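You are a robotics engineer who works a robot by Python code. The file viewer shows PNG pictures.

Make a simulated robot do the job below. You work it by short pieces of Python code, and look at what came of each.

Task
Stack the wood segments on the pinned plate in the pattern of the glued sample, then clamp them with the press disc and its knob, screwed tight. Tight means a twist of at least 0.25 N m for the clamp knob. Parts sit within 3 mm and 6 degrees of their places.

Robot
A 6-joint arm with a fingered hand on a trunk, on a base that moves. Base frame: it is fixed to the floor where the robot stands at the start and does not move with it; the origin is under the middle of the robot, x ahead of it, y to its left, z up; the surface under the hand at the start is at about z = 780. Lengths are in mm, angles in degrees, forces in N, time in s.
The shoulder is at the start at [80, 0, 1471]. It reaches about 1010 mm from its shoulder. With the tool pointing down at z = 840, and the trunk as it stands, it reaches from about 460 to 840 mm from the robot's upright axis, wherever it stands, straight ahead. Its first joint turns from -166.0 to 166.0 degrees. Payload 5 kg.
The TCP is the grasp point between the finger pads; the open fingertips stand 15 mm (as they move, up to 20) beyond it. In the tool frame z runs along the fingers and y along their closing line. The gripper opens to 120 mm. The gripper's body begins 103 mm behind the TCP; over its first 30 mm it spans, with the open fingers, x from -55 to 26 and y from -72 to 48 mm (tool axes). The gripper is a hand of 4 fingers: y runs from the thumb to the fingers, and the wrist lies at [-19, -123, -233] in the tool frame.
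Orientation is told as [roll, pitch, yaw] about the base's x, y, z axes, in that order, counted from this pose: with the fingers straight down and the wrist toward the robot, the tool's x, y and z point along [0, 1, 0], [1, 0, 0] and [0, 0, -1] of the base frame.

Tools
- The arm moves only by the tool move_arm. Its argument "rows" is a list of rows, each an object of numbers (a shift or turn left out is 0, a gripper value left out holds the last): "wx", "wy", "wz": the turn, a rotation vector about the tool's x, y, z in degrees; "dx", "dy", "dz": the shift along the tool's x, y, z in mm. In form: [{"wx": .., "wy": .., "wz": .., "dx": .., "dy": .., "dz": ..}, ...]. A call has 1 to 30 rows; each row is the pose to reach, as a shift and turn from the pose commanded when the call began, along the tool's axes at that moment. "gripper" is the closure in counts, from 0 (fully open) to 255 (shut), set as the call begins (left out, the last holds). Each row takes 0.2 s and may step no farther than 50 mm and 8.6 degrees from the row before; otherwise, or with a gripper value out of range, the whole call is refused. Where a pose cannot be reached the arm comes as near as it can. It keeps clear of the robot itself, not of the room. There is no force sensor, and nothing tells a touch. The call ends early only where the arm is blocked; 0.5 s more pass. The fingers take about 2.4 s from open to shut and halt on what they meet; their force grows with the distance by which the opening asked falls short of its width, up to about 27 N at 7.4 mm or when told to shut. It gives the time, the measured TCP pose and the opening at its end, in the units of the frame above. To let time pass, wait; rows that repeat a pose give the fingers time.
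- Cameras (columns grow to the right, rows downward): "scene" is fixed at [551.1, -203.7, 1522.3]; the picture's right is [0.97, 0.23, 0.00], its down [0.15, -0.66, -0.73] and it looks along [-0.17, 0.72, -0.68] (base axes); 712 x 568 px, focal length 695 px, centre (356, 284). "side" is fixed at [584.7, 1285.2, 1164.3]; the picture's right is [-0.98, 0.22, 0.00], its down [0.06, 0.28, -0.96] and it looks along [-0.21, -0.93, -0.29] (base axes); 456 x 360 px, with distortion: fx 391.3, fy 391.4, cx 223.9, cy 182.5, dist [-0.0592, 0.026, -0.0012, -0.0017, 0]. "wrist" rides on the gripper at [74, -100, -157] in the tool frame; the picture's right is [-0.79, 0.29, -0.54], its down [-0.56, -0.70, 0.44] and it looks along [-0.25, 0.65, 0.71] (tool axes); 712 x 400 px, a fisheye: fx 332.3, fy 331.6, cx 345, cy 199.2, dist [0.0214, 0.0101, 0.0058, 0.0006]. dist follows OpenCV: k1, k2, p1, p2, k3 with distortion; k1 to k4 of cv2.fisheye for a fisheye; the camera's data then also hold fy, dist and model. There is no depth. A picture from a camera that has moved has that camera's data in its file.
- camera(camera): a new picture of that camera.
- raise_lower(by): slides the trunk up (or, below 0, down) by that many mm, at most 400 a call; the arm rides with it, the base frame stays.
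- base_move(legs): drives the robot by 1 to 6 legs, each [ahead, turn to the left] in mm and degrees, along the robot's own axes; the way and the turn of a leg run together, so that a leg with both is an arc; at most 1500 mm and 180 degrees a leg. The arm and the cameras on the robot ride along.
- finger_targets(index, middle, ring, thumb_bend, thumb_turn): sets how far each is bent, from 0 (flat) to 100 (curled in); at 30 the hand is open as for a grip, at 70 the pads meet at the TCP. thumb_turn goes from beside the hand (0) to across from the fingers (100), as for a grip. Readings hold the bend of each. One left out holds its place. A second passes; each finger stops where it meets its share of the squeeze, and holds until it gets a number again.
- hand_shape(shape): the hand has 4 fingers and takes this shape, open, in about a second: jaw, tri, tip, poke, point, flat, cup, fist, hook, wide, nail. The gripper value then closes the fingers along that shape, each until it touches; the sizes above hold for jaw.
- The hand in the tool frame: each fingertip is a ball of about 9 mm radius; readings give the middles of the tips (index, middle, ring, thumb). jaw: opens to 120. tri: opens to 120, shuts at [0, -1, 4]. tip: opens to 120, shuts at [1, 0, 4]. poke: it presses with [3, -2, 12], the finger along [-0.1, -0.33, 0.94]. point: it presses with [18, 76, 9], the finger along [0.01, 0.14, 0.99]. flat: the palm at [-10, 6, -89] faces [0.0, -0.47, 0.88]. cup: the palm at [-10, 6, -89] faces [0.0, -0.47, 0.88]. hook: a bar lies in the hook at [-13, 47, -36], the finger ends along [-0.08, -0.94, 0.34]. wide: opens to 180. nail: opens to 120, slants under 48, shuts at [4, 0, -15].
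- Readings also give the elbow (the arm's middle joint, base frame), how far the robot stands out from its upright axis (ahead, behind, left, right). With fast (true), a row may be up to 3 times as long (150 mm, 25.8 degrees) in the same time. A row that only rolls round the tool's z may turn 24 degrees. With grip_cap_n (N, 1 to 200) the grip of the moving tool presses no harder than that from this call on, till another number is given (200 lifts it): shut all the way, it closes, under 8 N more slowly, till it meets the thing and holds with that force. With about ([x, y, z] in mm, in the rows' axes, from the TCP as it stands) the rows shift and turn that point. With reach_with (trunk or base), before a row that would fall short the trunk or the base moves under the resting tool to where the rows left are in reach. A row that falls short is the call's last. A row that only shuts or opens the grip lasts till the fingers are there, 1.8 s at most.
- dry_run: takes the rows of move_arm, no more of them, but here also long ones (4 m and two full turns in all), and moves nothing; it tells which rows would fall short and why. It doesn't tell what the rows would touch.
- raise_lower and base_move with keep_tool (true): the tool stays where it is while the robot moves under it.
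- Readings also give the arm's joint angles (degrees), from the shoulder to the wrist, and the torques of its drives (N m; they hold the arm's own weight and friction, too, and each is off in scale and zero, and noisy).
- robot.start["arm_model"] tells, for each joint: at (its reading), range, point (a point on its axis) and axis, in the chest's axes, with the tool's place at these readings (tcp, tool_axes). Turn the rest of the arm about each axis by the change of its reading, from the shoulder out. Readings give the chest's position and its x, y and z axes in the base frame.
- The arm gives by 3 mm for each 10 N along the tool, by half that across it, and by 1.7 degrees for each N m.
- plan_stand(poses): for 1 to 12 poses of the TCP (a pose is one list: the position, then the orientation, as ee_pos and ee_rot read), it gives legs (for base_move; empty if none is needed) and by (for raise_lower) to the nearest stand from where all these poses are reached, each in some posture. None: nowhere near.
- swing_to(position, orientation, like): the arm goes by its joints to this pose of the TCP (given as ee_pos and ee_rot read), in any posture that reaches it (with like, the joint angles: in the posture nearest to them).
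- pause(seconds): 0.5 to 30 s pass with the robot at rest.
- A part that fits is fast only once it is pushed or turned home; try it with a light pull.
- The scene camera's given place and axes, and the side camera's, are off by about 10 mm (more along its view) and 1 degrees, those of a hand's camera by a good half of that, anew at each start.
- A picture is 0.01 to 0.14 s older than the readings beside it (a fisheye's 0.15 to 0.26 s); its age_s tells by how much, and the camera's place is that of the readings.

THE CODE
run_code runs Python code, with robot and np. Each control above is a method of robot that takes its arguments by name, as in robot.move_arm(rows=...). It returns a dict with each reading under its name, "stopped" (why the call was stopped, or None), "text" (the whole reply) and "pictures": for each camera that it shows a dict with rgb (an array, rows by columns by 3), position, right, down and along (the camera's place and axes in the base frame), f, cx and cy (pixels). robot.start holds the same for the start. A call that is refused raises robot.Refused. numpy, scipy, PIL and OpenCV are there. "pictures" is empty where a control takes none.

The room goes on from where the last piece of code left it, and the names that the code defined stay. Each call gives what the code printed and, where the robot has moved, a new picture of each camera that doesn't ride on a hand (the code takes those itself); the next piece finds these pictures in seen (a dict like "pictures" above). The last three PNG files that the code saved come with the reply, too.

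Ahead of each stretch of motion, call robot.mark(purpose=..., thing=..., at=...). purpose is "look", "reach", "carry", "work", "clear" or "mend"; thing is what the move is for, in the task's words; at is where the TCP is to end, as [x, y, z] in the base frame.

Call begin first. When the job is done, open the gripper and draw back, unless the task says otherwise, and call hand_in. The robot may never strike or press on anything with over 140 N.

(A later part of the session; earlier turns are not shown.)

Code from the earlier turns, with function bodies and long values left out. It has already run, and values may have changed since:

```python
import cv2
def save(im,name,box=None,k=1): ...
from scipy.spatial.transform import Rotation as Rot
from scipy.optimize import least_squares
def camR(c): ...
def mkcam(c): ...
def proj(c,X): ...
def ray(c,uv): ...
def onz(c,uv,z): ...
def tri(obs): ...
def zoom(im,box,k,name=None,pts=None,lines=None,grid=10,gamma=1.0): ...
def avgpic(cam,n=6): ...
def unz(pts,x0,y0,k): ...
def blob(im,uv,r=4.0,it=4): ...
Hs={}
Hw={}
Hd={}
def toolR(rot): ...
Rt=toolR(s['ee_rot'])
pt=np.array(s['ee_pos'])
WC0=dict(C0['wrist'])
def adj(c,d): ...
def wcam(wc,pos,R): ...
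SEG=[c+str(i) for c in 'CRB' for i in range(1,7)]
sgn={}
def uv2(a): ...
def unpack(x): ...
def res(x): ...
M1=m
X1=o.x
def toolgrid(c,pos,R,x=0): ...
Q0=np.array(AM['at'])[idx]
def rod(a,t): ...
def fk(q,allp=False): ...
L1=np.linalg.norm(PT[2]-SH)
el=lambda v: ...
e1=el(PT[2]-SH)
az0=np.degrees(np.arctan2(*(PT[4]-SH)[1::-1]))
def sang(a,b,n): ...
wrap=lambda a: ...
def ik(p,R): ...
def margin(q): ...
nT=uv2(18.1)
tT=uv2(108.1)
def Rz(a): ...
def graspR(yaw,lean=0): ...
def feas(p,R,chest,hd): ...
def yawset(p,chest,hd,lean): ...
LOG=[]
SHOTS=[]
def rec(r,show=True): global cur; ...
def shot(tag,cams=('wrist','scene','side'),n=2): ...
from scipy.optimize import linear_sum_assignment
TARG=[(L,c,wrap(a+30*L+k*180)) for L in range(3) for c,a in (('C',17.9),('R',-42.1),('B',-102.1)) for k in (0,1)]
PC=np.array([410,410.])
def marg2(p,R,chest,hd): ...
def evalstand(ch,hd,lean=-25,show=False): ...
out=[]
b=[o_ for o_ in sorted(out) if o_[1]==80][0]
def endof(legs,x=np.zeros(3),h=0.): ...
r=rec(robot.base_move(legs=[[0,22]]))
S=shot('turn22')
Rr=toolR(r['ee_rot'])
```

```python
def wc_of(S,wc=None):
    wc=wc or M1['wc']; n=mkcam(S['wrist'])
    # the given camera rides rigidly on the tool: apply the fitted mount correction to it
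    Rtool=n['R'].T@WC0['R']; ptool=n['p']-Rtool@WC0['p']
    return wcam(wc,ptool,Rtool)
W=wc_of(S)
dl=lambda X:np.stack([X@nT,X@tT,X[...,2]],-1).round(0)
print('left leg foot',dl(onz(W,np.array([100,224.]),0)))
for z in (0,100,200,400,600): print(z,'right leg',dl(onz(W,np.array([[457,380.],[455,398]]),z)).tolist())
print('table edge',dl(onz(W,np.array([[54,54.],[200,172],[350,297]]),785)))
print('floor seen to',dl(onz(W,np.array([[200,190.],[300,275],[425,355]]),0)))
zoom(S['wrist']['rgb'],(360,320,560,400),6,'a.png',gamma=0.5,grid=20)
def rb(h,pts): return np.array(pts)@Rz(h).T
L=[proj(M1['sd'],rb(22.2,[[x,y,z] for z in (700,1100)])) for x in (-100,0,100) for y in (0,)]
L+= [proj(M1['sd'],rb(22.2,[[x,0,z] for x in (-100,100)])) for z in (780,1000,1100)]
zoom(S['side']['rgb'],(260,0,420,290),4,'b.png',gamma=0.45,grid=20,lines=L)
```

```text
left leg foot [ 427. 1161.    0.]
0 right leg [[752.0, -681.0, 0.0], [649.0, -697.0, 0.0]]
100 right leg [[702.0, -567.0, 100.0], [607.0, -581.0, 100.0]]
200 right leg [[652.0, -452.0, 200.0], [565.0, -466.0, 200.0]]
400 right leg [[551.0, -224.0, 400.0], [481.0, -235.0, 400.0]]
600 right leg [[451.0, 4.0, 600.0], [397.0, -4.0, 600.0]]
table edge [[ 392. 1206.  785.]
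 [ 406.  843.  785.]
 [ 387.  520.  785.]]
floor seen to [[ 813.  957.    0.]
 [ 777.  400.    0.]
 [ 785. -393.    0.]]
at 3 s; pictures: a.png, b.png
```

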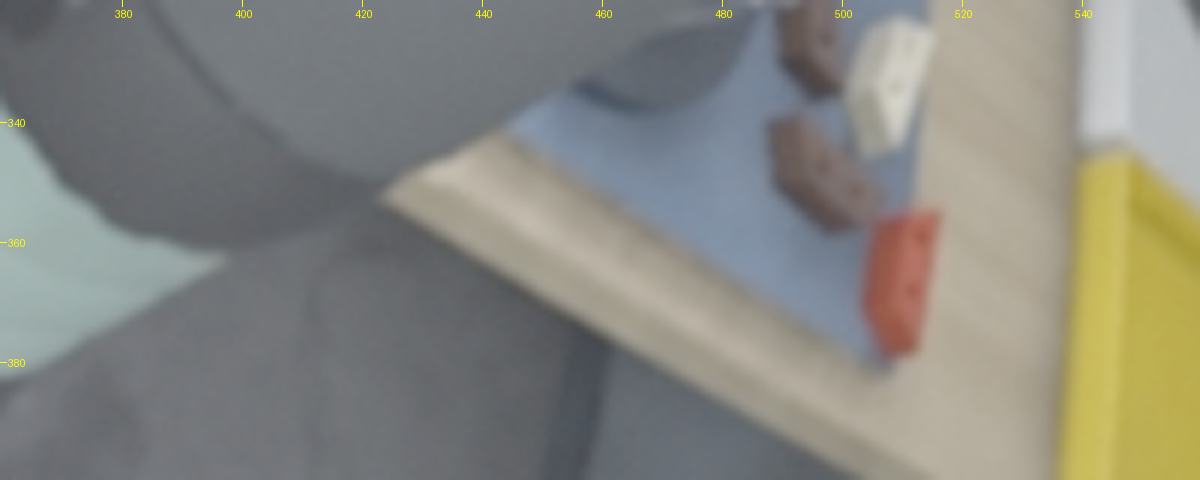

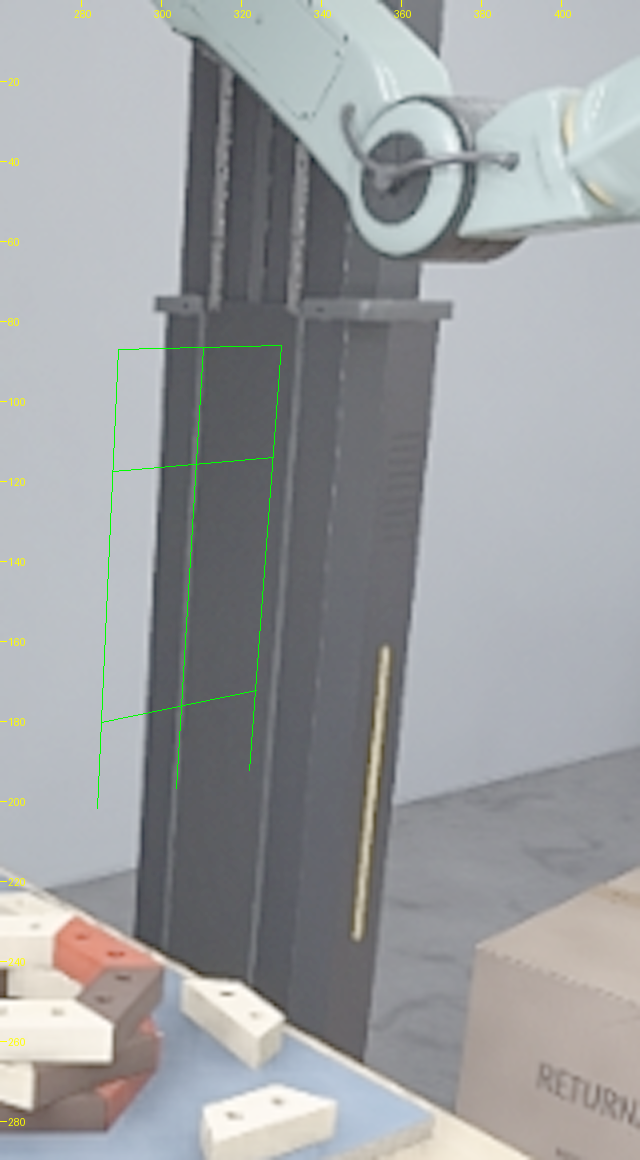

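```python
def relrow(p0,Rr0,p,R):
    d=Rr0.T@(np.array(p)-p0); w=Rot.from_matrix(Rr0.T@R).as_rotvec(degrees=True)
    return dict(dx=float(d[0]),dy=float(d[1]),dz=float(d[2]),wx=float(w[0]),wy=float(w[1]),wz=float(w[2]))
def curpose(): return np.array(cur['ee_pos']),toolR(cur['ee_rot'])
def chest(): return np.array(cur['chest position']),np.array(cur['chest axes']).T
p0,Rr0=curpose(); cp,cR=chest()
def dry_chest(plist):
    rows=[relrow(p0,Rr0,cp+cR@np.array(p),cR@R) for p,R in plist]
    return robot.dry_run(rows=rows)
q=dry_chest([([600,0,-630],graspR(0)),([480,0,-630],graspR(0)),([440,0,-630],graspR(0)),([400,0,-630],graspR(0))]); print(q)
for x in (480,460,440,400):
    j=ik(np.array([x,0,-630.]),graspR(0))[0]; print(x,j.round(0),fk(j,True)[2][2])
```

```text
{'stopped': None, 'text': "would fall short: row 3, 4 (row 3: the arm would meet the robot's body; short by 24.0 mm and 0.0 degrees; no clear posture reaches the last pose from here; it does with the base -100.0 mm ahead and 0.0 to the left; it does with the tool turned by [-6.0, 14.0, 0.0] degrees about the base axes; with reach_with the robot looks for a place from which the rows are in reach)\nfingertips at the last pose, as now bent (base frame): [[428.0, 174.0, 837.0], [370.0, 137.0, 898.0], [373.0, 116.0, 907.0], [304.0, 123.0, 840.0]]", 'would fall short': "row 3, 4 (row 3: the arm would meet the robot's body; short by 24.0 mm and 0.0 degrees; no clear posture reaches the last pose from here; it does with the base -100.0 mm ahead and 0.0 to the left; it does with the tool turned by [-6.0, 14.0, 0.0] degrees about the base axes; with reach_with the robot looks for a place from which the rows are in reach)", 'fingertips at the last pose, as now bent (base frame)': [[428.0, 174.0, 837.0], [370.0, 137.0, 898.0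], [373.0, 116.0, 907.0], [304.0, 123.0, 840.0]], 'pictures': {}}
480 [  4. -14. 112.   3. -61.  -4.] [  15.84    4.08 -403.75]
460 [  4. -17. 114.   3. -60.  -5.] [  -4.08    5.91 -400.05]
440 [  5. -20. 116.   3. -59.  -5.] [ -23.92    8.04 -395.33]
400 [  6. -26. 120.   4. -57.  -7.] [ -63.14   13.54 -382.72]
at 3 s; pictures: scene, side
```

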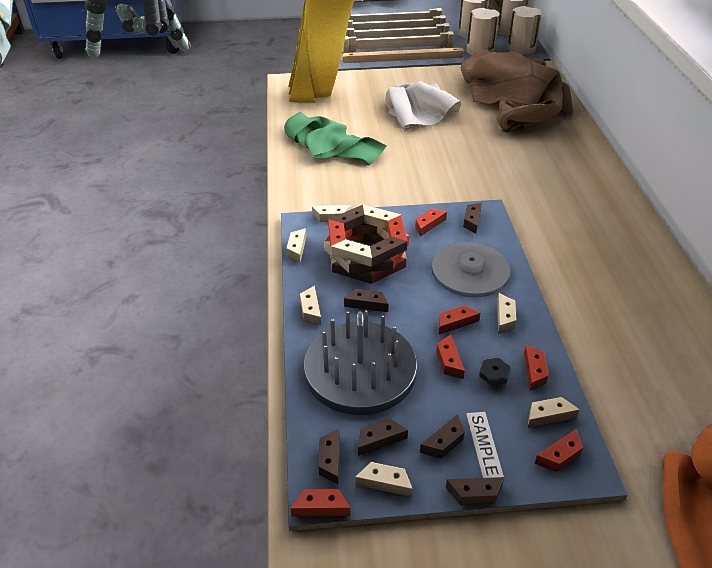

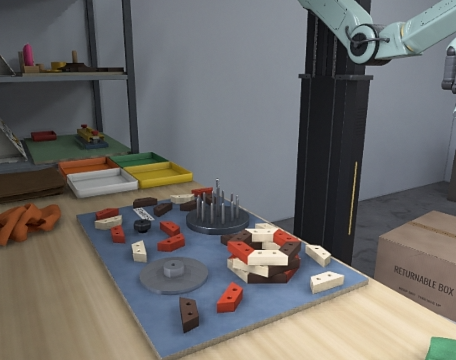

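```python
import re
for az in (-20,-35,-50,-65,-80,-100):
    pl=[];rs=list(range(420,150,-20))
    for rr in rs: pl.append((np.array([80,0,-650.])+rr*uv2(az),graspR(az)))
    q=dry_chest([([600,200,-550],graspR(0))]+pl); t=q.get('would fall short','')
    mm=re.match(r'row (\d+)',str(t))
    if mm:
        i=int(mm.group(1))-2; j=ik(*pl[i])[0]; print(az,rs[i],j.round(0),fk(j,True)[2][2].round(0),t[:150])
    else: print(az,t,ik(*pl[-1])[0].round(0))
```

```text
-20 380 [ 24. -17. 111.   3. -57.  -5.] [   3.   34. -400.] row 4, 5, 6, 7, 8, 9, 10, 11, 12, 13, 14, 15 (row 4: the arm would meet the robot's body; short by 9.0 mm and 0.0 degrees; another posture of the arm 
-35 360 [ 40. -20. 113.   3. -56.  -6.] [   0.   66. -395.] row 5, 6, 7, 8, 9, 10, 11, 12, 13, 14, 15 (row 5: the arm would meet the robot's body; short by 19.0 mm and 0.0 degrees; another posture of the arm re
-50 420 [ 54. -12. 106.   3. -58.  -4.] [  54.   35. -406.] row 2, 3, 4, 5, 6, 7, 8, 9, 10, 11, 12, 13, 14, 15 (row 2: the arm would meet the robot's body; short by 252.0 mm and 22.0 degrees; another posture of
-65 420 [ 69. -12. 106.   3. -58.  -4.] [  64.   41. -406.] row 2, 3, 4, 5, 6, 7, 8, 9, 10, 11, 12, 13, 14, 15 (row 2: the arm would meet the robot's body; short by 396.0 mm and 38.0 degrees; another posture of
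-80 420 [ 84. -12. 106.   3. -58.  -4.] [  75.   44. -406.] row 2, 3, 4, 5, 6, 7, 8, 9, 10, 11, 12, 13, 14, 15 (row 2: the arm would meet the robot's body; short by 525.0 mm and 55.0 degrees; another posture of
-100 420 [104. -12. 106.   3. -58.  -4.] [  90.   43. -406.] row 2, 3, 4, 5, 6, 7, 8, 9, 10, 11, 12, 13, 14, 15 (row 2: the arm would meet the robot's body; short by 641.0 mm and 74.0 degrees; another posture of
at 3 s; pictures: scene, side
```

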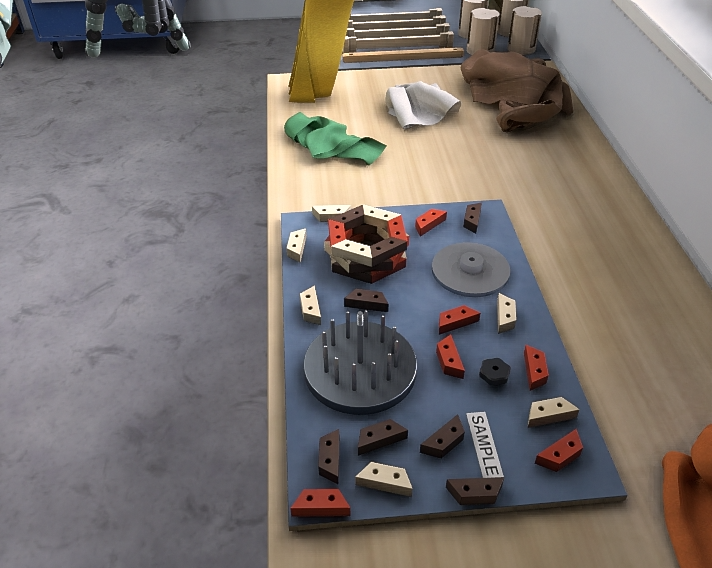

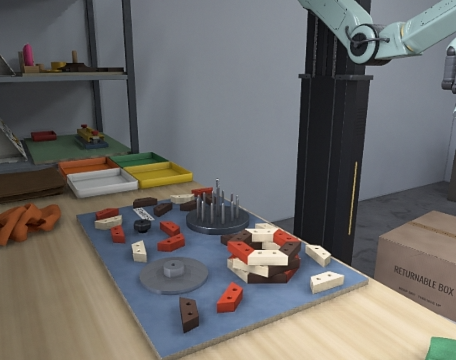

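```python
for az in (-50,-65,-80,-100):
    pre=[(np.array([80,0,-600.])+520*uv2(a_),graspR(a_)) for a_ in (50,20,-10,-35,az)]
    pl=[];rs=list(range(420,150,-20))
    for rr in rs: pl.append((np.array([80,0,-650.])+rr*uv2(az),graspR(az)))
    q=dry_chest(pre+pl); t=q.get('would fall short','')
    mm=re.match(r'row (\d+)',str(t))
    if mm:
        i=int(mm.group(1))-6; j=ik(*pl[i])[0]; print(az,i,rs[i],j.round(0),fk(j,True)[2][2].round(0),t[:150])
    else: print(az,t,ik(*pl[-1])[0].round(0))
```

```text
-50 4 340 [ 55. -23. 115.   4. -55.  -6.] [   9.  101. -390.] row 10, 11, 12, 13, 14, 15, 16, 17, 18, 19 (row 10: the arm would meet the robot's body; short by 4.0 mm and 0.0 degrees; another posture of the arm r
-65  [ 93. -49. 125.  23. -45. -40.]
-80  [108. -49. 125.  23. -45. -40.]
-100  [128. -49. 125.  23. -45. -40.]
at 3 s; pictures: scene, side
```

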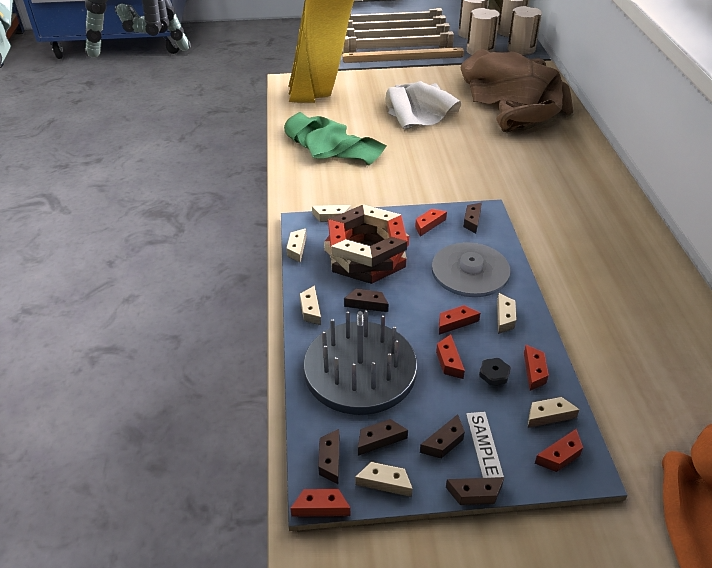

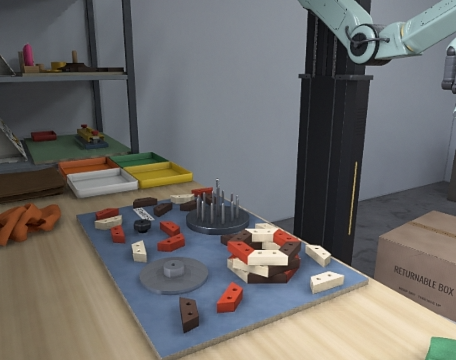

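```python
def jmarg(q):
    az=az0-(q[0]-Q0[0]); e=np.radians(e1+q[1]-Q0[1]); ex=80+L1*np.cos(e)*np.cos(np.radians(az)); ey=L1*np.cos(e)*np.sin(np.radians(az))
    elb=max(ex-15,abs(ey)-190)*0.4
    return min(115-abs(q[4]),(q[2]-8)*0.6,147-q[2],elb,q[1]+66,164-abs(q[3]),172-abs(q[5]),164-abs(q[0]),(abs(q[4])-8))
def marg2(p,R,chest,hd):
    q=ik(Rz(-hd)@(np.array(p)-chest),Rz(-hd)@R)
    return jmarg(q[0]) if q else -99
out=[]
for hd in (85,108,125):
  for d in (190,220,250):
    for l in (380,440,500):
      for hz in (1530,1490):
        ch=d*nT+l*tT-80*uv2(hd)+[0,0,hz]
        out.append((round(evalstand(ch,hd)),hd,d,l,hz))
for o_ in sorted(out)[:15]: print(o_)
_,hd,d,l,hz=sorted(out)[0]; evalstand(d*nT+l*tT-80*uv2(hd)+[0,0,hz],hd,show=True)
```

```text
(3665, 85, 250, 440, 1490)
(3826, 85, 250, 500, 1490)
(3877, 108, 190, 380, 1490)
(3912, 125, 190, 380, 1490)
(4601, 108, 250, 440, 1490)
(4785, 108, 250, 380, 1490)
(4822, 108, 220, 440, 1490)
(4861, 108, 250, 440, 1530)
(4996, 85, 190, 380, 1490)
(5414, 85, 190, 500, 1490)
(5414, 85, 220, 500, 1530)
(5455, 85, 220, 500, 1490)
(5618, 108, 220, 380, 1490)
(5765, 85, 220, 380, 1490)
(5845, 85, 250, 380, 1490)
(0, 'C', 17.900000000000006) C5 type 0 yaw pick -65 place 18 margins 7 26
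(0, 'C', -162.10000000000002) C4 type 1 yaw pick 5 place 18 margins 34 20
(0, 'R', -42.099999999999994) R6 type 0 yaw pick -77 place -42 margins 18 24
(0, 'R', 137.89999999999998) R5 type 1 yaw pick -43 place -42 margins 22 11
(0, 'B', -102.1) B2 type 1 yaw pick 92 place 78 margins 27 11
(0, 'B', 77.89999999999998) B3 type 0 yaw pick 13 place 78 margins 31 23
(1, 'C', 47.900000000000006) C6 type 0 yaw pick -91 place 48 margins 13 26
(1, 'C', -132.10000000000002) C1 type 1 yaw pick -76 place 48 margins -20 25
(1, 'R', -12.099999999999994) R2 type 0 yaw pick -54 place -12 margins 11 22
(1, 'R', 167.89999999999998) R4 type 1 yaw pick 9 place -12 margins 30 7
(1, 'B', -72.1) B4 type 0 yaw pick -55 place -72 margins 26 8
(1, 'B', 107.89999999999998) B6 type 0 yaw pick 104 place 108 margins 5 0
(2, 'C', 77.89999999999998) C3 type 0 yaw pick 23 place 78 margins 3 23
(2, 'C', -102.10000000000002) C2 type 1 yaw pick -173 place 78 margins -13 11
(2, 'R', 17.900000000000006) R3 type 0 yaw pick 23 place 18 margins 26 26
(2, 'R', -162.10000000000002) R1 type 1 yaw pick 146 place 18 margins 14 20
(2, 'B', -42.099999999999994) B1 type 0 yaw pick -1 place -42 margins 30 24
(2, 'B', 137.89999999999998) B5 type 1 yaw pick -35 place -42 margins 25 11
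at 3 s; pictures: none, as the robot has not moved
```

```python
def drivepath(hd,d,l):
    e=d*nT+l*tT-80*uv2(hd); ph=np.degrees(np.arctan2(e[1],e[0])); P=[]
    for h in np.linspace(22,ph,6): P.append((np.zeros(3),h))
    for t in np.linspace(0,1,8): P.append((e*t,ph))
    for h in np.linspace(ph,hd,4): P.append((e,h))
    return P
res_=[]
for x in (380,420,460,500):
  for y in (380,430,480):
    for z in (960,1000):
      for yaw in (10,30,50):
        mg=min(marg2([x,y,z],graspR(yaw,0),b+[0,0,1471],h) for c in [(85,250,440),(108,190,380),(70,220,380)] for b,h in drivepath(*c))
        px=proj(wcam(M1['wc'],np.array([x,y,z]),graspR(yaw,0)),[410,410,840])
        res_.append((round(mg),x,y,z,yaw,px.round(0).tolist()))
for o_ in sorted(res_,reverse=True):
    if o_[0]>0 and o_[5][0]<330 and o_[5][1]<370: print(o_)
print(sorted(res_,reverse=True)[:5])
```

```text
(19, 500, 380, 960, 10, [180.0, 363.0])
(16, 500, 380, 960, 30, [163.0, 324.0])
(16, 460, 430, 960, 30, [237.0, 353.0])
(14, 500, 380, 1000, 10, [175.0, 363.0])
(14, 460, 380, 960, 30, [205.0, 301.0])
(14, 460, 380, 960, 10, [210.0, 325.0])
(13, 460, 430, 960, 10, [257.0, 362.0])
(12, 420, 380, 960, 30, [244.0, 280.0])
(11, 500, 380, 1000, 30, [160.0, 329.0])
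(11, 460, 430, 1000, 30, [226.0, 354.0])
(11, 420, 430, 960, 30, [274.0, 328.0])
(10, 420, 380, 960, 10, [238.0, 290.0])
(9, 500, 430, 960, 50, [174.0, 345.0])
(9, 460, 380, 1000, 10, [201.0, 330.0])
(8, 460, 380, 1000, 30, [197.0, 308.0])
(8, 380, 380, 960, 30, [278.0, 260.0])
(7, 460, 430, 1000, 10, [244.0, 363.0])
(7, 460, 430, 960, 50, [222.0, 337.0])
(7, 420, 430, 960, 10, [282.0, 326.0])
(6, 420, 430, 1000, 30, [259.0, 333.0])
(6, 420, 380, 1000, 30, [232.0, 289.0])
(5, 500, 380, 960, 50, [163.0, 283.0])
(5, 420, 430, 960, 50, [266.0, 327.0])
(5, 380, 430, 960, 30, [306.0, 305.0])
(4, 500, 430, 1000, 50, [169.0, 347.0])
(4, 460, 380, 960, 50, [209.0, 278.0])
(4, 420, 480, 960, 10, [324.0, 358.0])
(4, 420, 380, 1000, 10, [226.0, 298.0])
(3, 420, 480, 1000, 10, [304.0, 359.0])
(3, 420, 430, 1000, 10, [266.0, 331.0])
(3, 380, 430, 960, 50, [305.0, 318.0])
(3, 380, 380, 1000, 30, [263.0, 271.0])
(2, 460, 430, 1000, 50, [212.0, 340.0])
(2, 380, 430, 1000, 30, [289.0, 312.0])
(1, 500, 380, 1000, 50, [160.0, 293.0])
(1, 420, 380, 960, 50, [252.0, 273.0])
(1, 380, 480, 1000, 30, [315.0, 351.0])
[(20, 500, 480, 960, 30, [234.0, 430.0]), (20, 500, 430, 960, 30, [197.0, 379.0]), (19, 500, 380, 960, 10, [180.0, 363.0]), (17, 500, 480, 960, 10, [280.0, 433.0]), (17, 500, 430, 960, 10, [231.0, 401.0])]
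at 3 s; pictures: none, as the robot has not moved
```

```python
from scipy.spatial.transform import Slerp
CMD=list(curpose())
def mkpath(wps,vmax=42.,wmax=7.5,blend=25.,ease=True,nmin=1,vend=None):
    """wps: list of (p,R) after the commanded pose; rounded corners, eased ends -> list of poses"""
    P=[np.array(CMD[0],float)]+[np.array(w[0],float) for w in wps]; Rs=[CMD[1]]+[w[1] for w in wps]
    ln=[max(np.linalg.norm(P[i+1]-P[i])/vmax,Rot.from_matrix(Rs[i].T@Rs[i+1]).magnitude()*57.2958/wmax,1e-3) for i in range(len(wps))]
    u=np.concatenate([[0],np.cumsum(ln)]); sl=Slerp(u,Rot.from_matrix(np.array(Rs))); P=np.array(P)
    def lin(t): t=min(max(t,0),u[-1]); return np.array([np.interp(t,u,P[:,k]) for k in range(3)]),sl(t)
    def at(t):
        for i in range(1,len(u)-1):
            b=min(blend/vmax,ln[i-1]*0.5,ln[i]*0.5)
            if abs(t-u[i])<b:
                s_=(t-u[i]+b)/(2*b); A,B,Cc=lin(u[i]-b),lin(u[i]),lin(u[i]+b)
                w=np.array([(1-s_)**2,2*s_*(1-s_),s_**2])
                return w[0]*A[0]+w[1]*B[0]+w[2]*Cc[0],Rot.concatenate([A[1],B[1],Cc[1]]).mean(weights=w+1e-12).as_matrix()
        A=lin(t); return A[0],A[1].as_matrix()
    T=u[-1]
    if ease:
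        n=max(nmin,1)
        while True:
            v=np.minimum(np.minimum(np.arange(1,n+1)*0.4,np.arange(n,0,-1)*0.33),1.)
            if v.sum()>=T: break
            n+=1
    else:
        n=max(nmin,int(np.ceil(T-1e-6))); v=np.ones(n)
    ts=np.cumsum(v)/v.sum()*T
    return [at(t) for t in ts]
def pathmargin(path):
    cp,cR=chest(); out=[]
    for p,R in path:
        q=ik(cR.T@(p-cp),cR.T@R); out.append(jmarg(q[0]) if q else -99)
    return np.array(out)
def run(path,show=True,**kw):
    for i in range(0,len(path),30):
        part=path[i:i+30]; rows=[relrow(CMD[0],CMD[1],p,R) for p,R in part]
        r=rec(robot.move_arm(rows=rows,**kw),show)
        CMD[0],CMD[1]=np.array(part[-1][0],float),part[-1][1]
        LOG[-1]['cmd']=(CMD[0].copy(),CMD[1].copy())
        if r['stopped']: print('STOPPED',r['text']); return r
    p,R=curpose()
    if show: print('   err',(p-CMD[0]).round(1),Rot.from_matrix(R@CMD[1].T).as_rotvec(degrees=True).round(2),'tips',r['fingertips'][0],r['fingertips'][3],'rows',len(path))
    return r
def dry(path):
    q=robot.dry_run(rows=[relrow(CMD[0],CMD[1],p,R) for p,R in path[:30]]); return q.get('would fall short') or q['text'][:60]
path=mkpath([([430,390,975],graspR(25,0))])
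print(len(path),pathmargin(path).round(0),dry(path))
```

```text
15 [ 9.  8.  7.  7.  8.  9. 10. 12. 15. 17. 20. 23. 26. 28. 29.] every row is in reach
fingertips at the last pose, as now be
at 3 s; pictures: scene, side
```

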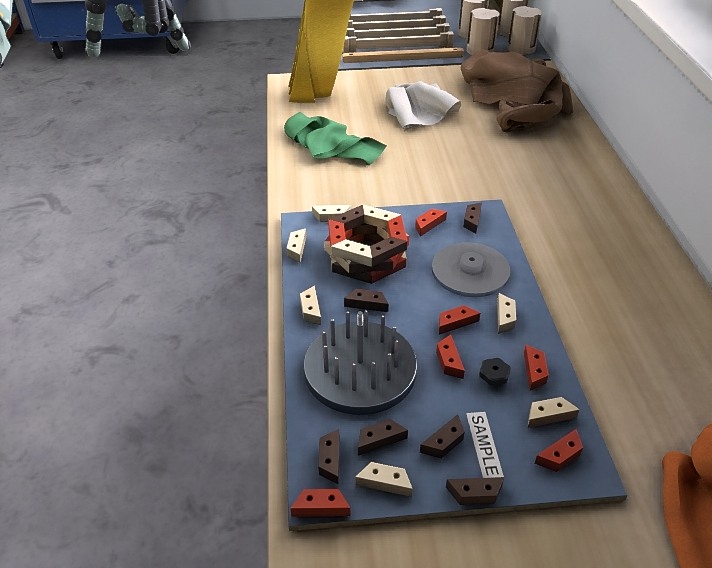

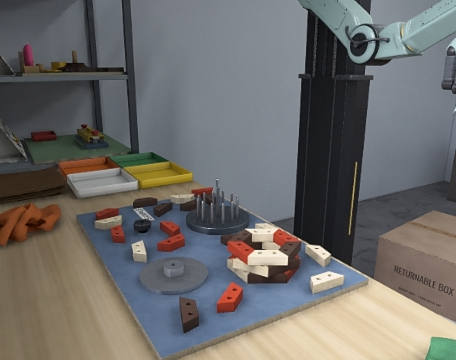

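```python
robot.mark(purpose='reach',thing='wood segments',at=[430,390,975])
r=run(path,gripper=180); print(r['text'])
S=shot('over plate',n=3)
p1,R1=curpose(); ft=np.array(r['fingertips'])
print(R1.T@(S['wrist']['position']-p1))
zoom(S['wrist']['rgb'],(0,0,712,400),2,'a.png',gamma=0.8,grid=40,pts=proj(M1['wc'],ft))
c=proj(M1['sd'],p1); zoom(S['side']['rgb'],(c[0]-50,c[1]-85,c[0]+60,c[1]+25),9,'b.png',pts=proj(M1['sd'],p1+ft@R1.T),lines=toolgrid(M1['sd'],p1,R1),gamma=0.6)
c=proj(M1['sc'],p1); zoom(S['scene']['rgb'],(c[0]-100,c[1]-140,c[0]+70,c[1]+30),6,'c.png',pts=proj(M1['sc'],p1+ft@R1.T),gamma=0.7)
```

```text
t 6.3 pos [429.5, 388.8, 975.7] rot [0.0, 0.2, 24.8] open 32.9 bend [58.0, 93.0, 95.0, 59.0, 100.0] stopped None
   err [-0.5 -1.2  0.7] [-0.08  0.18 -0.2 ] tips [1.1, 25.8, 4.9] [0.2, -26.9, 3.1] rows 15
time_s: 6.3
ee_pos: [429.5, 388.8, 975.7]
ee_rot: [0.0, 0.2, 24.8]
opening: 32.9
shape: tip
bend: [58.0, 93.0, 95.0, 59.0, 100.0]
fingertips: [[1.1, 25.8, 4.9], [-11.4, -4.1, -55.5], [-33.1, -8.0, -65.4], [0.2, -26.9, 3.1]]
joint angles: [-26.6, 4.9, 0.0, 116.0, -14.0, -86.6, 20.4]
joint torques: [-1.71, 7.33, 1.48, 8.94, -0.38, 1.25, 0.32]
elbow: [121.9, 84.7, 1070.7]
joints allow a turn about the tool's z of: [60.0, -110.0]
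trunk travel left (down, up): [-750.0, 90.0]
robot x, y, heading: [1.1, 1.3, 22.0]
stands out: [601.0, 296.0, 338.0, 338.0]
chest position: [-0.3, -0.1, 1471.0]
chest axes: [[0.926, 0.3775, 0.0001], [-0.3775, 0.926, -0.0002], [-0.0001, 0.0001, 1.0]]
[  72.26 -100.68 -157.85]
at 6 s; pictures: scene, side, a.png, b.png, c.png
```

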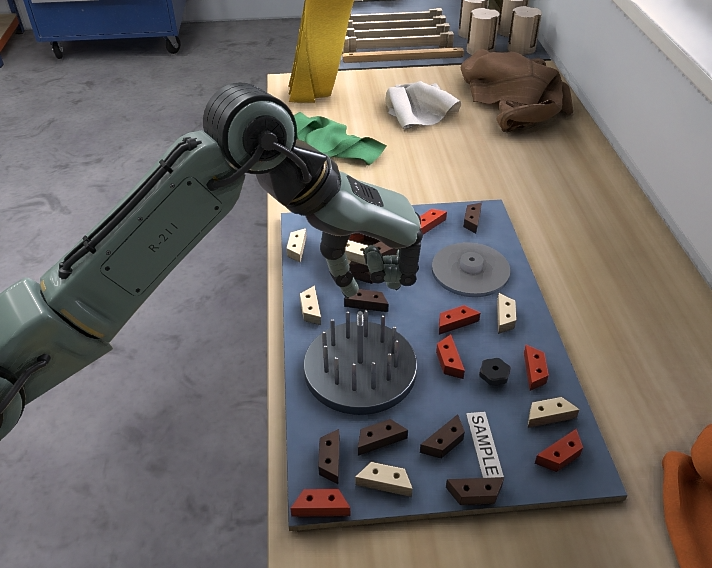

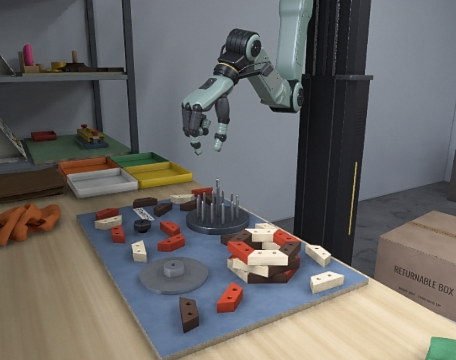

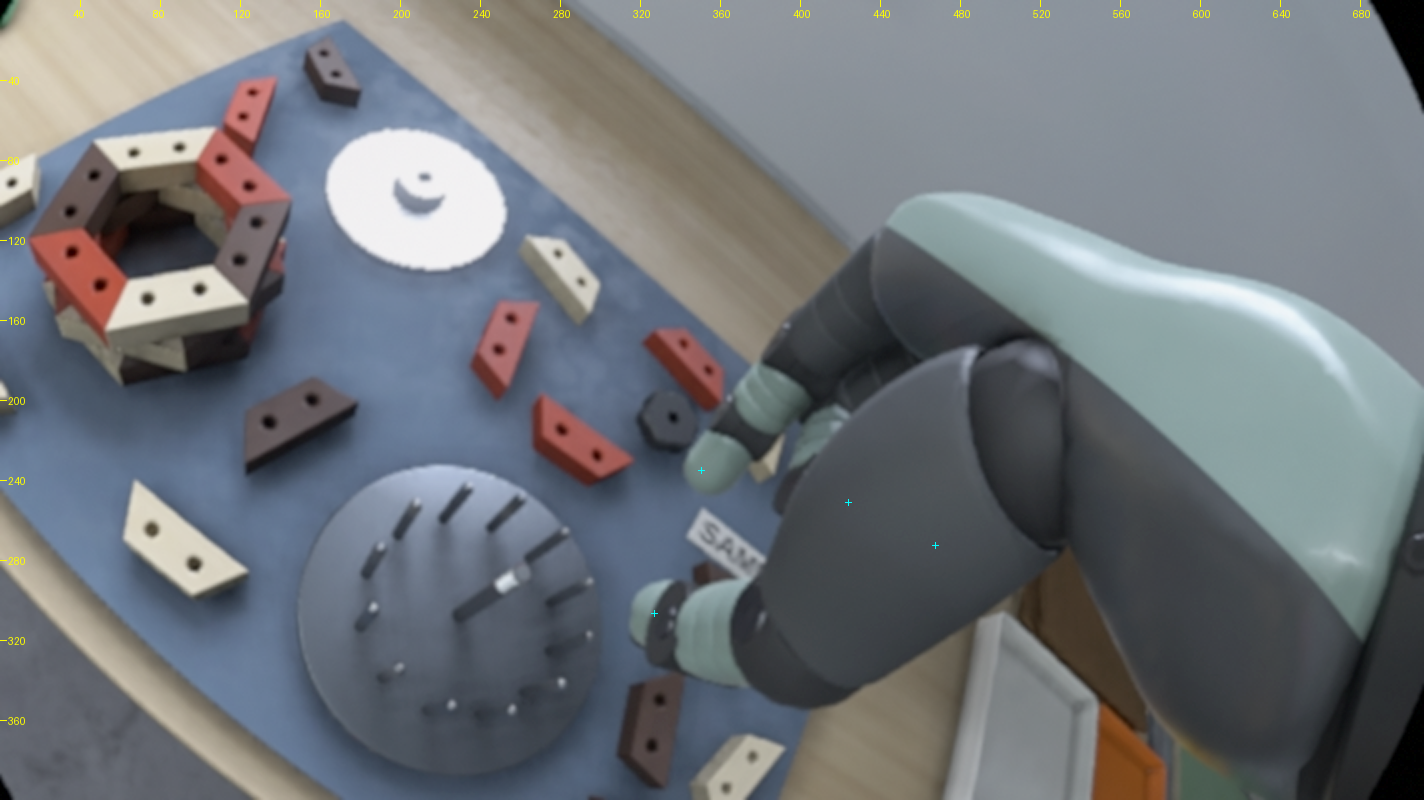

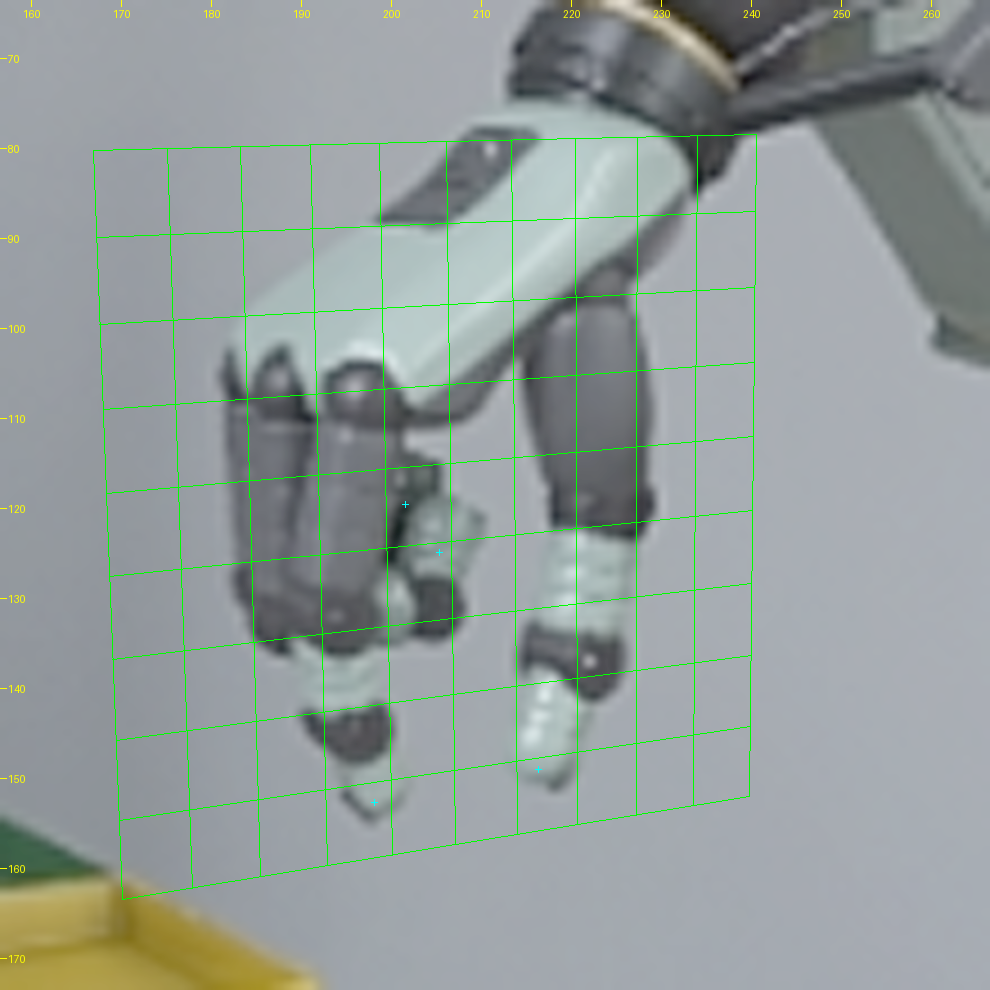

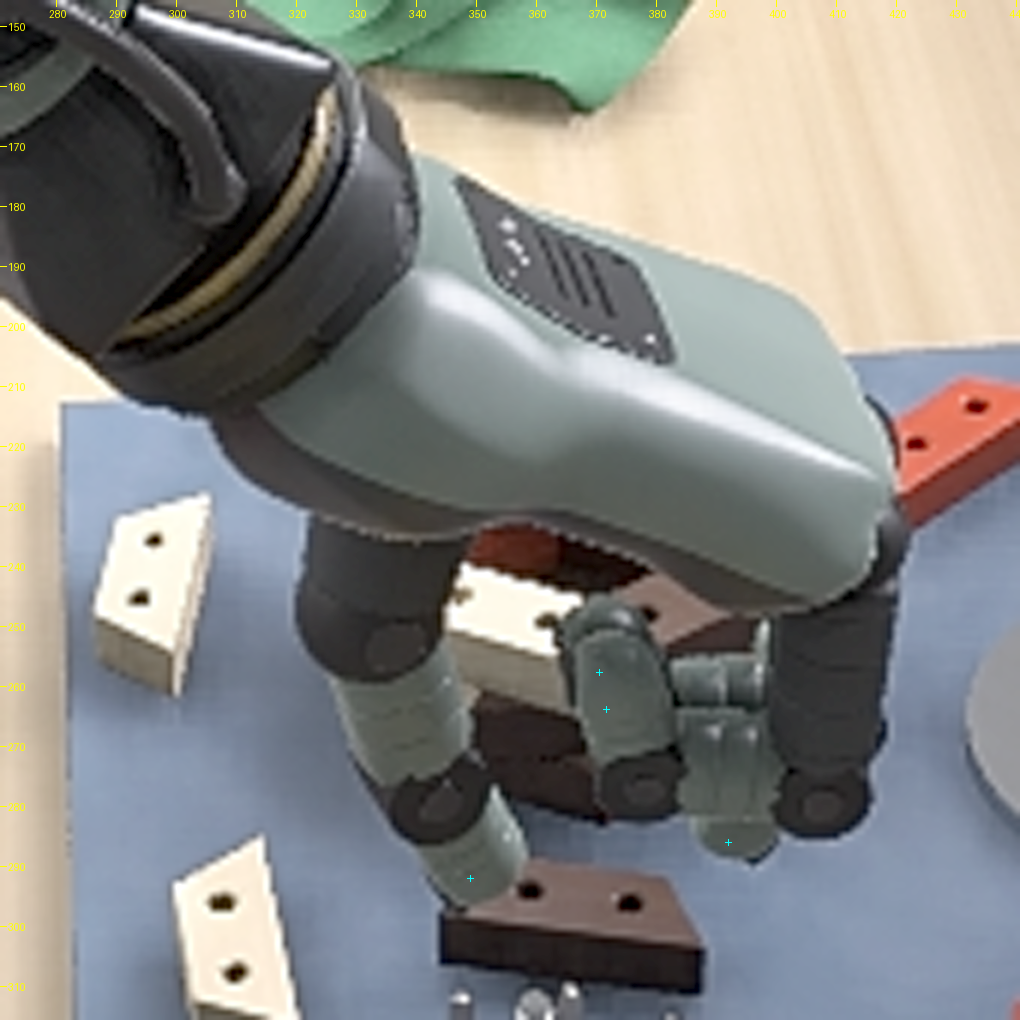

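```python
lib=r'''
from scipy.ndimage import map_coordinates
def segverts(g):
    a,b,lo,li,h=g[:5]
    q=np.array([[a,-lo],[a,lo],[-b,li],[-b,-li]])
    return np.vstack([np.c_[q,np.zeros(4)],np.c_[q,np.full(4,h)]])
SE=[(4+i,4+(i+1)%4,4,i) for i in range(4)]+[(i,(i+1)%4,5,i) for i in range(4)]+[(i,4+i,i,(i-1)%4) for i in range(4)]
def segplanes(g):
    V=segverts(g); N=[]
    for i in range(4):
        e=V[(i+1)%4]-V[i]; n=np.array([e[1],-e[0],0.]); n/=np.linalg.norm(n); N.append([*n,n@V[i]])
    N+= [[0,0,1,g[4]],[0,0,-1,0]]
    return np.array(N,float)
def hit_convex(N,o,X,eps=0.4):
    """does the sight line from o to X (n,3) pass through the convex body (local frame)?"""
    D=X-o; L=np.linalg.norm(D,axis=1); D=D/L[:,None]
    num=(N[:,3]-0.05)-N[:,:3]@o; den=D@N[:,:3].T
    with np.errstate(divide='ignore',invalid='ignore'): t=num/den
    tin=np.where(den<0,t,-np.inf).max(1); tout=np.where(den>0,t,np.inf).min(1)
    par=((np.abs(den)<1e-12)&(num<0)).any(1)
    return (tin<tout)&(tin<L-eps)&(tout>0)&~par
def cylplanes(r,z0,z1,n=16):
    a=np.arange(n)*2*np.pi/n
    return np.vstack([np.c_[np.cos(a),np.sin(a),np.zeros(n),np.full(n,r)],[[0,0,1,z1],[0,0,-1,-z0]]])
def hit_caps(caps,o,X,pad=0.):
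    D=X-o; L=np.linalg.norm(D,axis=1); D=D/L[:,None]; out=np.zeros(len(X),bool)
    for A,B,ra,rb in caps:
        n=max(2,int(np.linalg.norm(B-A)/(0.5*min(ra,rb)))+1); s_=np.linspace(0,1,n); Cc=A+s_[:,None]*(B-A)-o; rr=ra+s_*(rb-ra)+pad
        t=np.clip(D@Cc.T,0,L[:,None]); d2=(Cc**2).sum(1)-2*t*(D@Cc.T)+t*t
        out|=(d2<rr**2).any(1)
    return out
def findedge(img,uv,nrm,w,step=0.25):
    ts=np.arange(-w-0.75,w+0.751,step); tn=np.c_[-nrm[:,1],nrm[:,0]]; prof=0
    for o in (-0.6,0,0.6):
        P=uv[:,None,:]+ts[None,:,None]*nrm[:,None,:]+o*tn[:,None,:]
        prof=prof+cv2.remap(img,P[...,0].astype(np.float32),P[...,1].astype(np.float32),cv2.INTER_CUBIC,borderMode=cv2.BORDER_REPLICATE)/3
    k=2; G=np.linalg.norm(prof[:,2*k:]-prof[:,:-2*k],axis=2); tt=ts[k:-k]
    pk=(G[:,1:-1]>=G[:,:-2])&(G[:,1:-1]>=G[:,2:]); sc=np.where(pk,G[:,1:-1]*np.exp(-0.5*(tt[1:-1]/(0.8*w))**2),0)
    i=sc.argmax(1)+1; n=np.arange(len(uv)); g0,g1,g2=G[n,i-1],G[n,i],G[n,i+1]
    wg=np.clip(G-0.6*g1[:,None],0,None)*(np.abs(tt[None]-tt[i][:,None])<1.1)
    d=(wg*tt).sum(1)/(wg.sum(1)+1e-9)
    return d,np.where(sc.max(1)>0,g1,0)
'''
exec(lib); open('lib1.py','w').write(lib)
# first: points of the new wrist picture, to bring the cameras near
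S=SHOTS[-1]
H3={}
for n,p in dict(B1=[(323,52),(335,73)],R1=[(243,116),(253,92)],B2=[(269,422),(312,400)],C3=[(151,529),(194,564)],R2=[(499,349),(511,318)],R3=[(561,430),(597,455)],R4=[(683,343),(707,369)],S0=[(133,152),(179,147)],S1=[(221,159),(249,186)],S2=[(256,222),(239,260)],S3=[(199,289),(148,298)],S4=[(100,285),(72,251)],S5=[(70,211),(94,175)],B4=[(651,745),(660,699)]).items():
    H3[n]=np.array([blob(S['wrist']['f32'],q,4.5 if q[1]>100 else 3.5) for q in unz(p,0,0,2)])
def toolof(S):
    n=mkcam(S['wrist']); Rtool=n['R'].T@WC0['R']; return n['p']-Rtool@WC0['p'],Rtool
def res(x):
    m=unpack(x); pts={}
    hd=m['Rp']*np.sin(np.radians(15))
    for n in SEG:
        a_=m['seg'][n]; c=np.array([a_[0],a_[1],m['zt']]); t=uv2(a_[2]+90)*sgn[n]; pts[n]=np.array([c-hd*t,c+hd*t])
    for i in range(6):
        c=np.array([*m['smp'][:2],m['zs']]); pts['S%d'%i]=np.array([c+m['Rp']*uv2(m['smp'][2]-60*i),c+m['Rp']*uv2(m['smp'][2]-60*i-30)])
    pts['D']=m['D'][None]
    r=[]
    for c,H,sg in ((m['sc'],Hs,.2),(wcam(m['wc'],*toolof(SHOTS[0])),Hw,.2),(m['sd'],Hd,.35),(wcam(m['wc'],*toolof(S)),H3,.3)):
        for n in H:
            if n in pts: r.append(((proj(c,pts[n])-H[n])/sg).ravel())
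    r.append(x[:18]/np.array([8,8,8,.7,.7,.7]*2+[4,4,4,.4,.4,.4]))
    return np.concatenate(r)
o=least_squares(res,X1,loss='soft_l1'); M1=unpack(o.x); X1=o.x; print(np.sqrt(np.mean(o.fun**2)),np.abs(o.fun).max())
print(o.x[:27]); cov=np.linalg.inv(o.jac.T@o.jac); print(np.sqrt(np.diag(cov))[:27])
W=wc_of(S); m=M1
print('rod top',tri([(m['sc'],unz([(521,100)],295,300,8)[0]),(m['sd'],unz([(340,72)],175,170,8)[0])]))
print('rod foot',tri([(m['sc'],unz([(521,495)],295,300,8)[0]),(m['sd'],unz([(343,370)],175,170,8)[0])]))
print('knob',tri([(m['sc'],Hs['K'][0]),(W,unz([(673,417)],0,0,2)[0])]))
zoom(S['wrist']['rgb'],(140,220,310,395),6,'a.png',gamma=0.8)
```

```text
0.5251755929267876 2.6792065959190836
[ -5.5   -5.04  13.38  -0.15  -0.28  -0.73   4.04  -3.11  -3.43  -0.28   0.06   0.21  -2.89   3.99   0.92   0.25   0.02   0.02 814.57 850.59  48.93 371.29
 647.59  92.68 540.86 645.71 821.11]
[4.52 4.08 4.29 0.08 0.18 0.16 2.82 2.45 3.99 0.12 0.24 0.11 3.12 3.03 3.74 0.14 0.12 0.17 3.96 3.92 0.18 2.45 2.45 0.24 1.93 1.87 3.98]
rod top (array([411.53, 407.74, 907.35]), [array([0.05, 0.02]), array([ 0.03, -0.01])])
rod foot (array([411.05, 407.12, 812.51]), [array([-0.22, -0.09]), array([-0.13,  0.04])])
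knob (array([592.92, 426.95, 821.18]), [array([-0.02,  0.02]), array([ 0.01, -0.03])])
at 6 s; pictures: a.png
```

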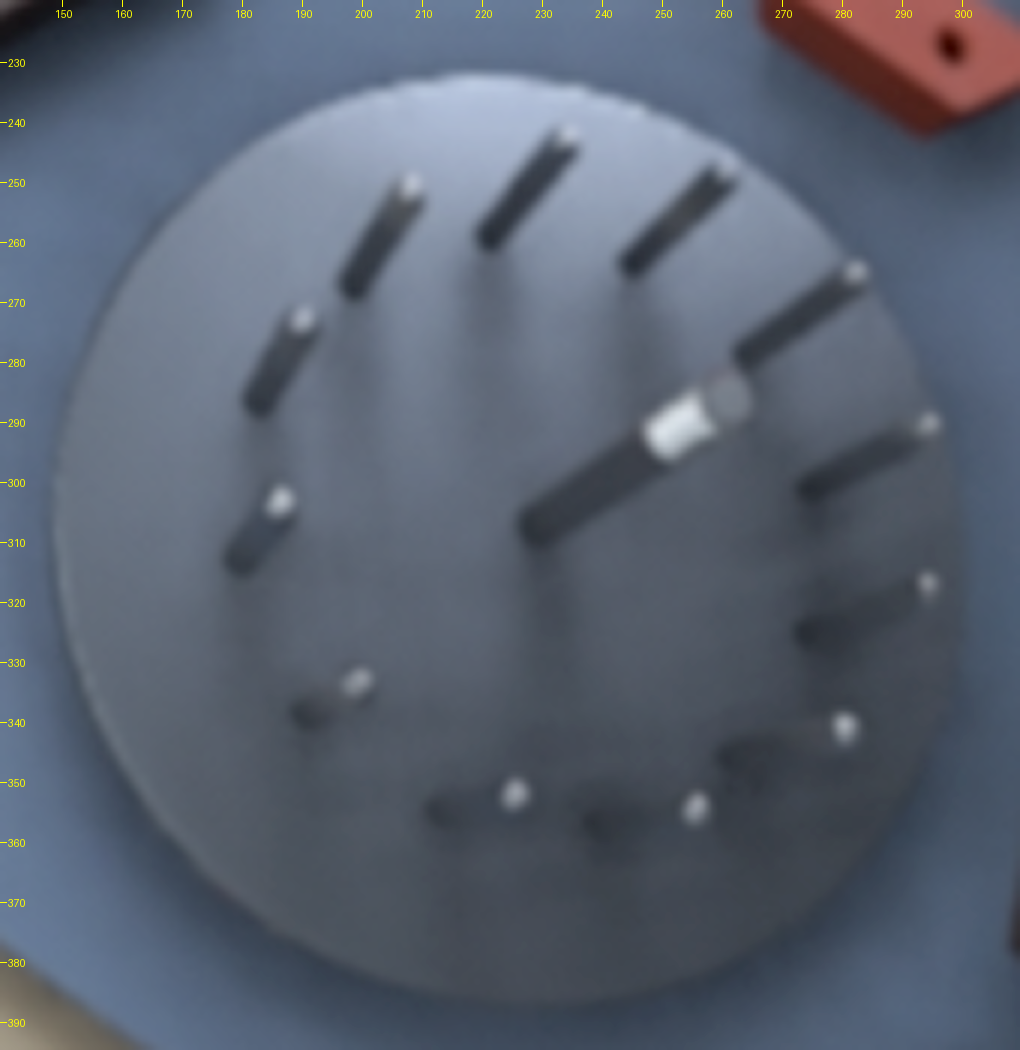

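```python
ptl,Rtl=toolof(S); W=wc_of(S)
def jt(sd=None,sc=None,w=None):
    ob=[]
    if sd: ob.append((M1['sd'],unz([sd],157,64,9)[0]))
    if sc: ob.append((M1['sc'],unz([sc],271,146,6)[0]))
    if w: ob.append((W,unz([w],0,0,2)[0]))
    X,e=tri(ob); return (Rtl.T@(X-ptl)).round(1),np.round(np.abs(e).max(),1)
print('th tip',jt((546,750),(480,862),(662,612)),ft[3])
print('th IP',jt((572,662),(440,795),(685,628)))
print('th MCP',jt((603,510),(372,625),(790,630)))
print('th base',jt((598,300),None,(1015,440)))
print('ix tip',jt((374,785),(735,820),(714,463)),ft[0])
print('ix DIP',jt((350,735),None,(748,428)))
print('ix PIP',jt((335,622),None,(805,365)))
print('ix MCP',jt((362,392),None,(915,265)))
print('mid DIP',jt((433,607),None,(805,485)))
# from the open hand
ptl0,Rtl0=toolof(SHOTS[1]); W_=wc_of(SHOTS[1])
def jt0(sd=None,sc=None,w=None):
    ob=[]
    if sd: ob.append((M1['sd'],unz([sd],255,0,7)[0]))
    if sc: ob.append((M1['sc'],unz([sc],230,0,8)[0]))
    if w: ob.append((W_,unz([w],260,80,3)[0]))
    X,e=tri(ob); return (Rtl0.T@(X-ptl0)).round(1),np.round(np.abs(e).max(),1)
print('open: th tip',jt0((725,758),(205,600),(150,895)))
print('th IP',jt0((715,675),(228,480),(220,850)))
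print('th MCP',jt0((686,505),(285,250),(385,730)))
print('ix tip',jt0((232,778),(940,680),(335,345)))
print('ix DIP',jt0((265,710),(900,580)))
print('ix PIP',jt0((305,580),(885,395)))
print('mid DIP',jt0((432,625),None,(410,470)))
print('ring DIP',onz(M1['sc'],unz([(500,497)],230,0,8)[0],0)*0)
```

```text
th tip (array([ -2.8, -25.6,  -0.4]), np.float64(1.3)) [  0.2 -26.9   3.1]
th IP (array([ -2.4, -34.3, -21.2]), np.float64(3.3))
th MCP (array([ -0.8, -44.5, -62.8]), np.float64(1.8))
th base (array([  11.1,  -34.6, -119.3]), np.float64(0.3))
ix tip (array([-2.4, 28.3,  0.8]), np.float64(1.7)) [ 1.1 25.8  4.9]
ix DIP (array([ -2.4,  36.1, -13.7]), np.float64(2.3))
ix PIP (array([  1. ,  41.7, -43.4]), np.float64(1.8))
ix MCP (array([  7.9,  34.6, -97.2]), np.float64(5.3))
mid DIP (array([ -8.7,   5.1, -42.4]), np.float64(2.1))
open: th tip (array([ -4.1, -67.7,  -2.8]), np.float64(1.6))
th IP (array([ -2.1, -61.5, -24.1]), np.float64(2.4))
th MCP (array([  2. , -48.7, -64. ]), np.float64(1.2))
ix tip (array([-3.8, 64.1, -0.1]), np.float64(0.4))
ix DIP (array([ -1. ,  57.1, -16.3]), np.float64(0.2))
ix PIP (array([  7. ,  52.6, -46.1]), np.float64(0.5))
mid DIP (array([ -8.9,  12.1, -36. ]), np.float64(1.2))
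ring DIP [-0.  0.  0.]
at 6 s; pictures: none, as the robot has not moved
```

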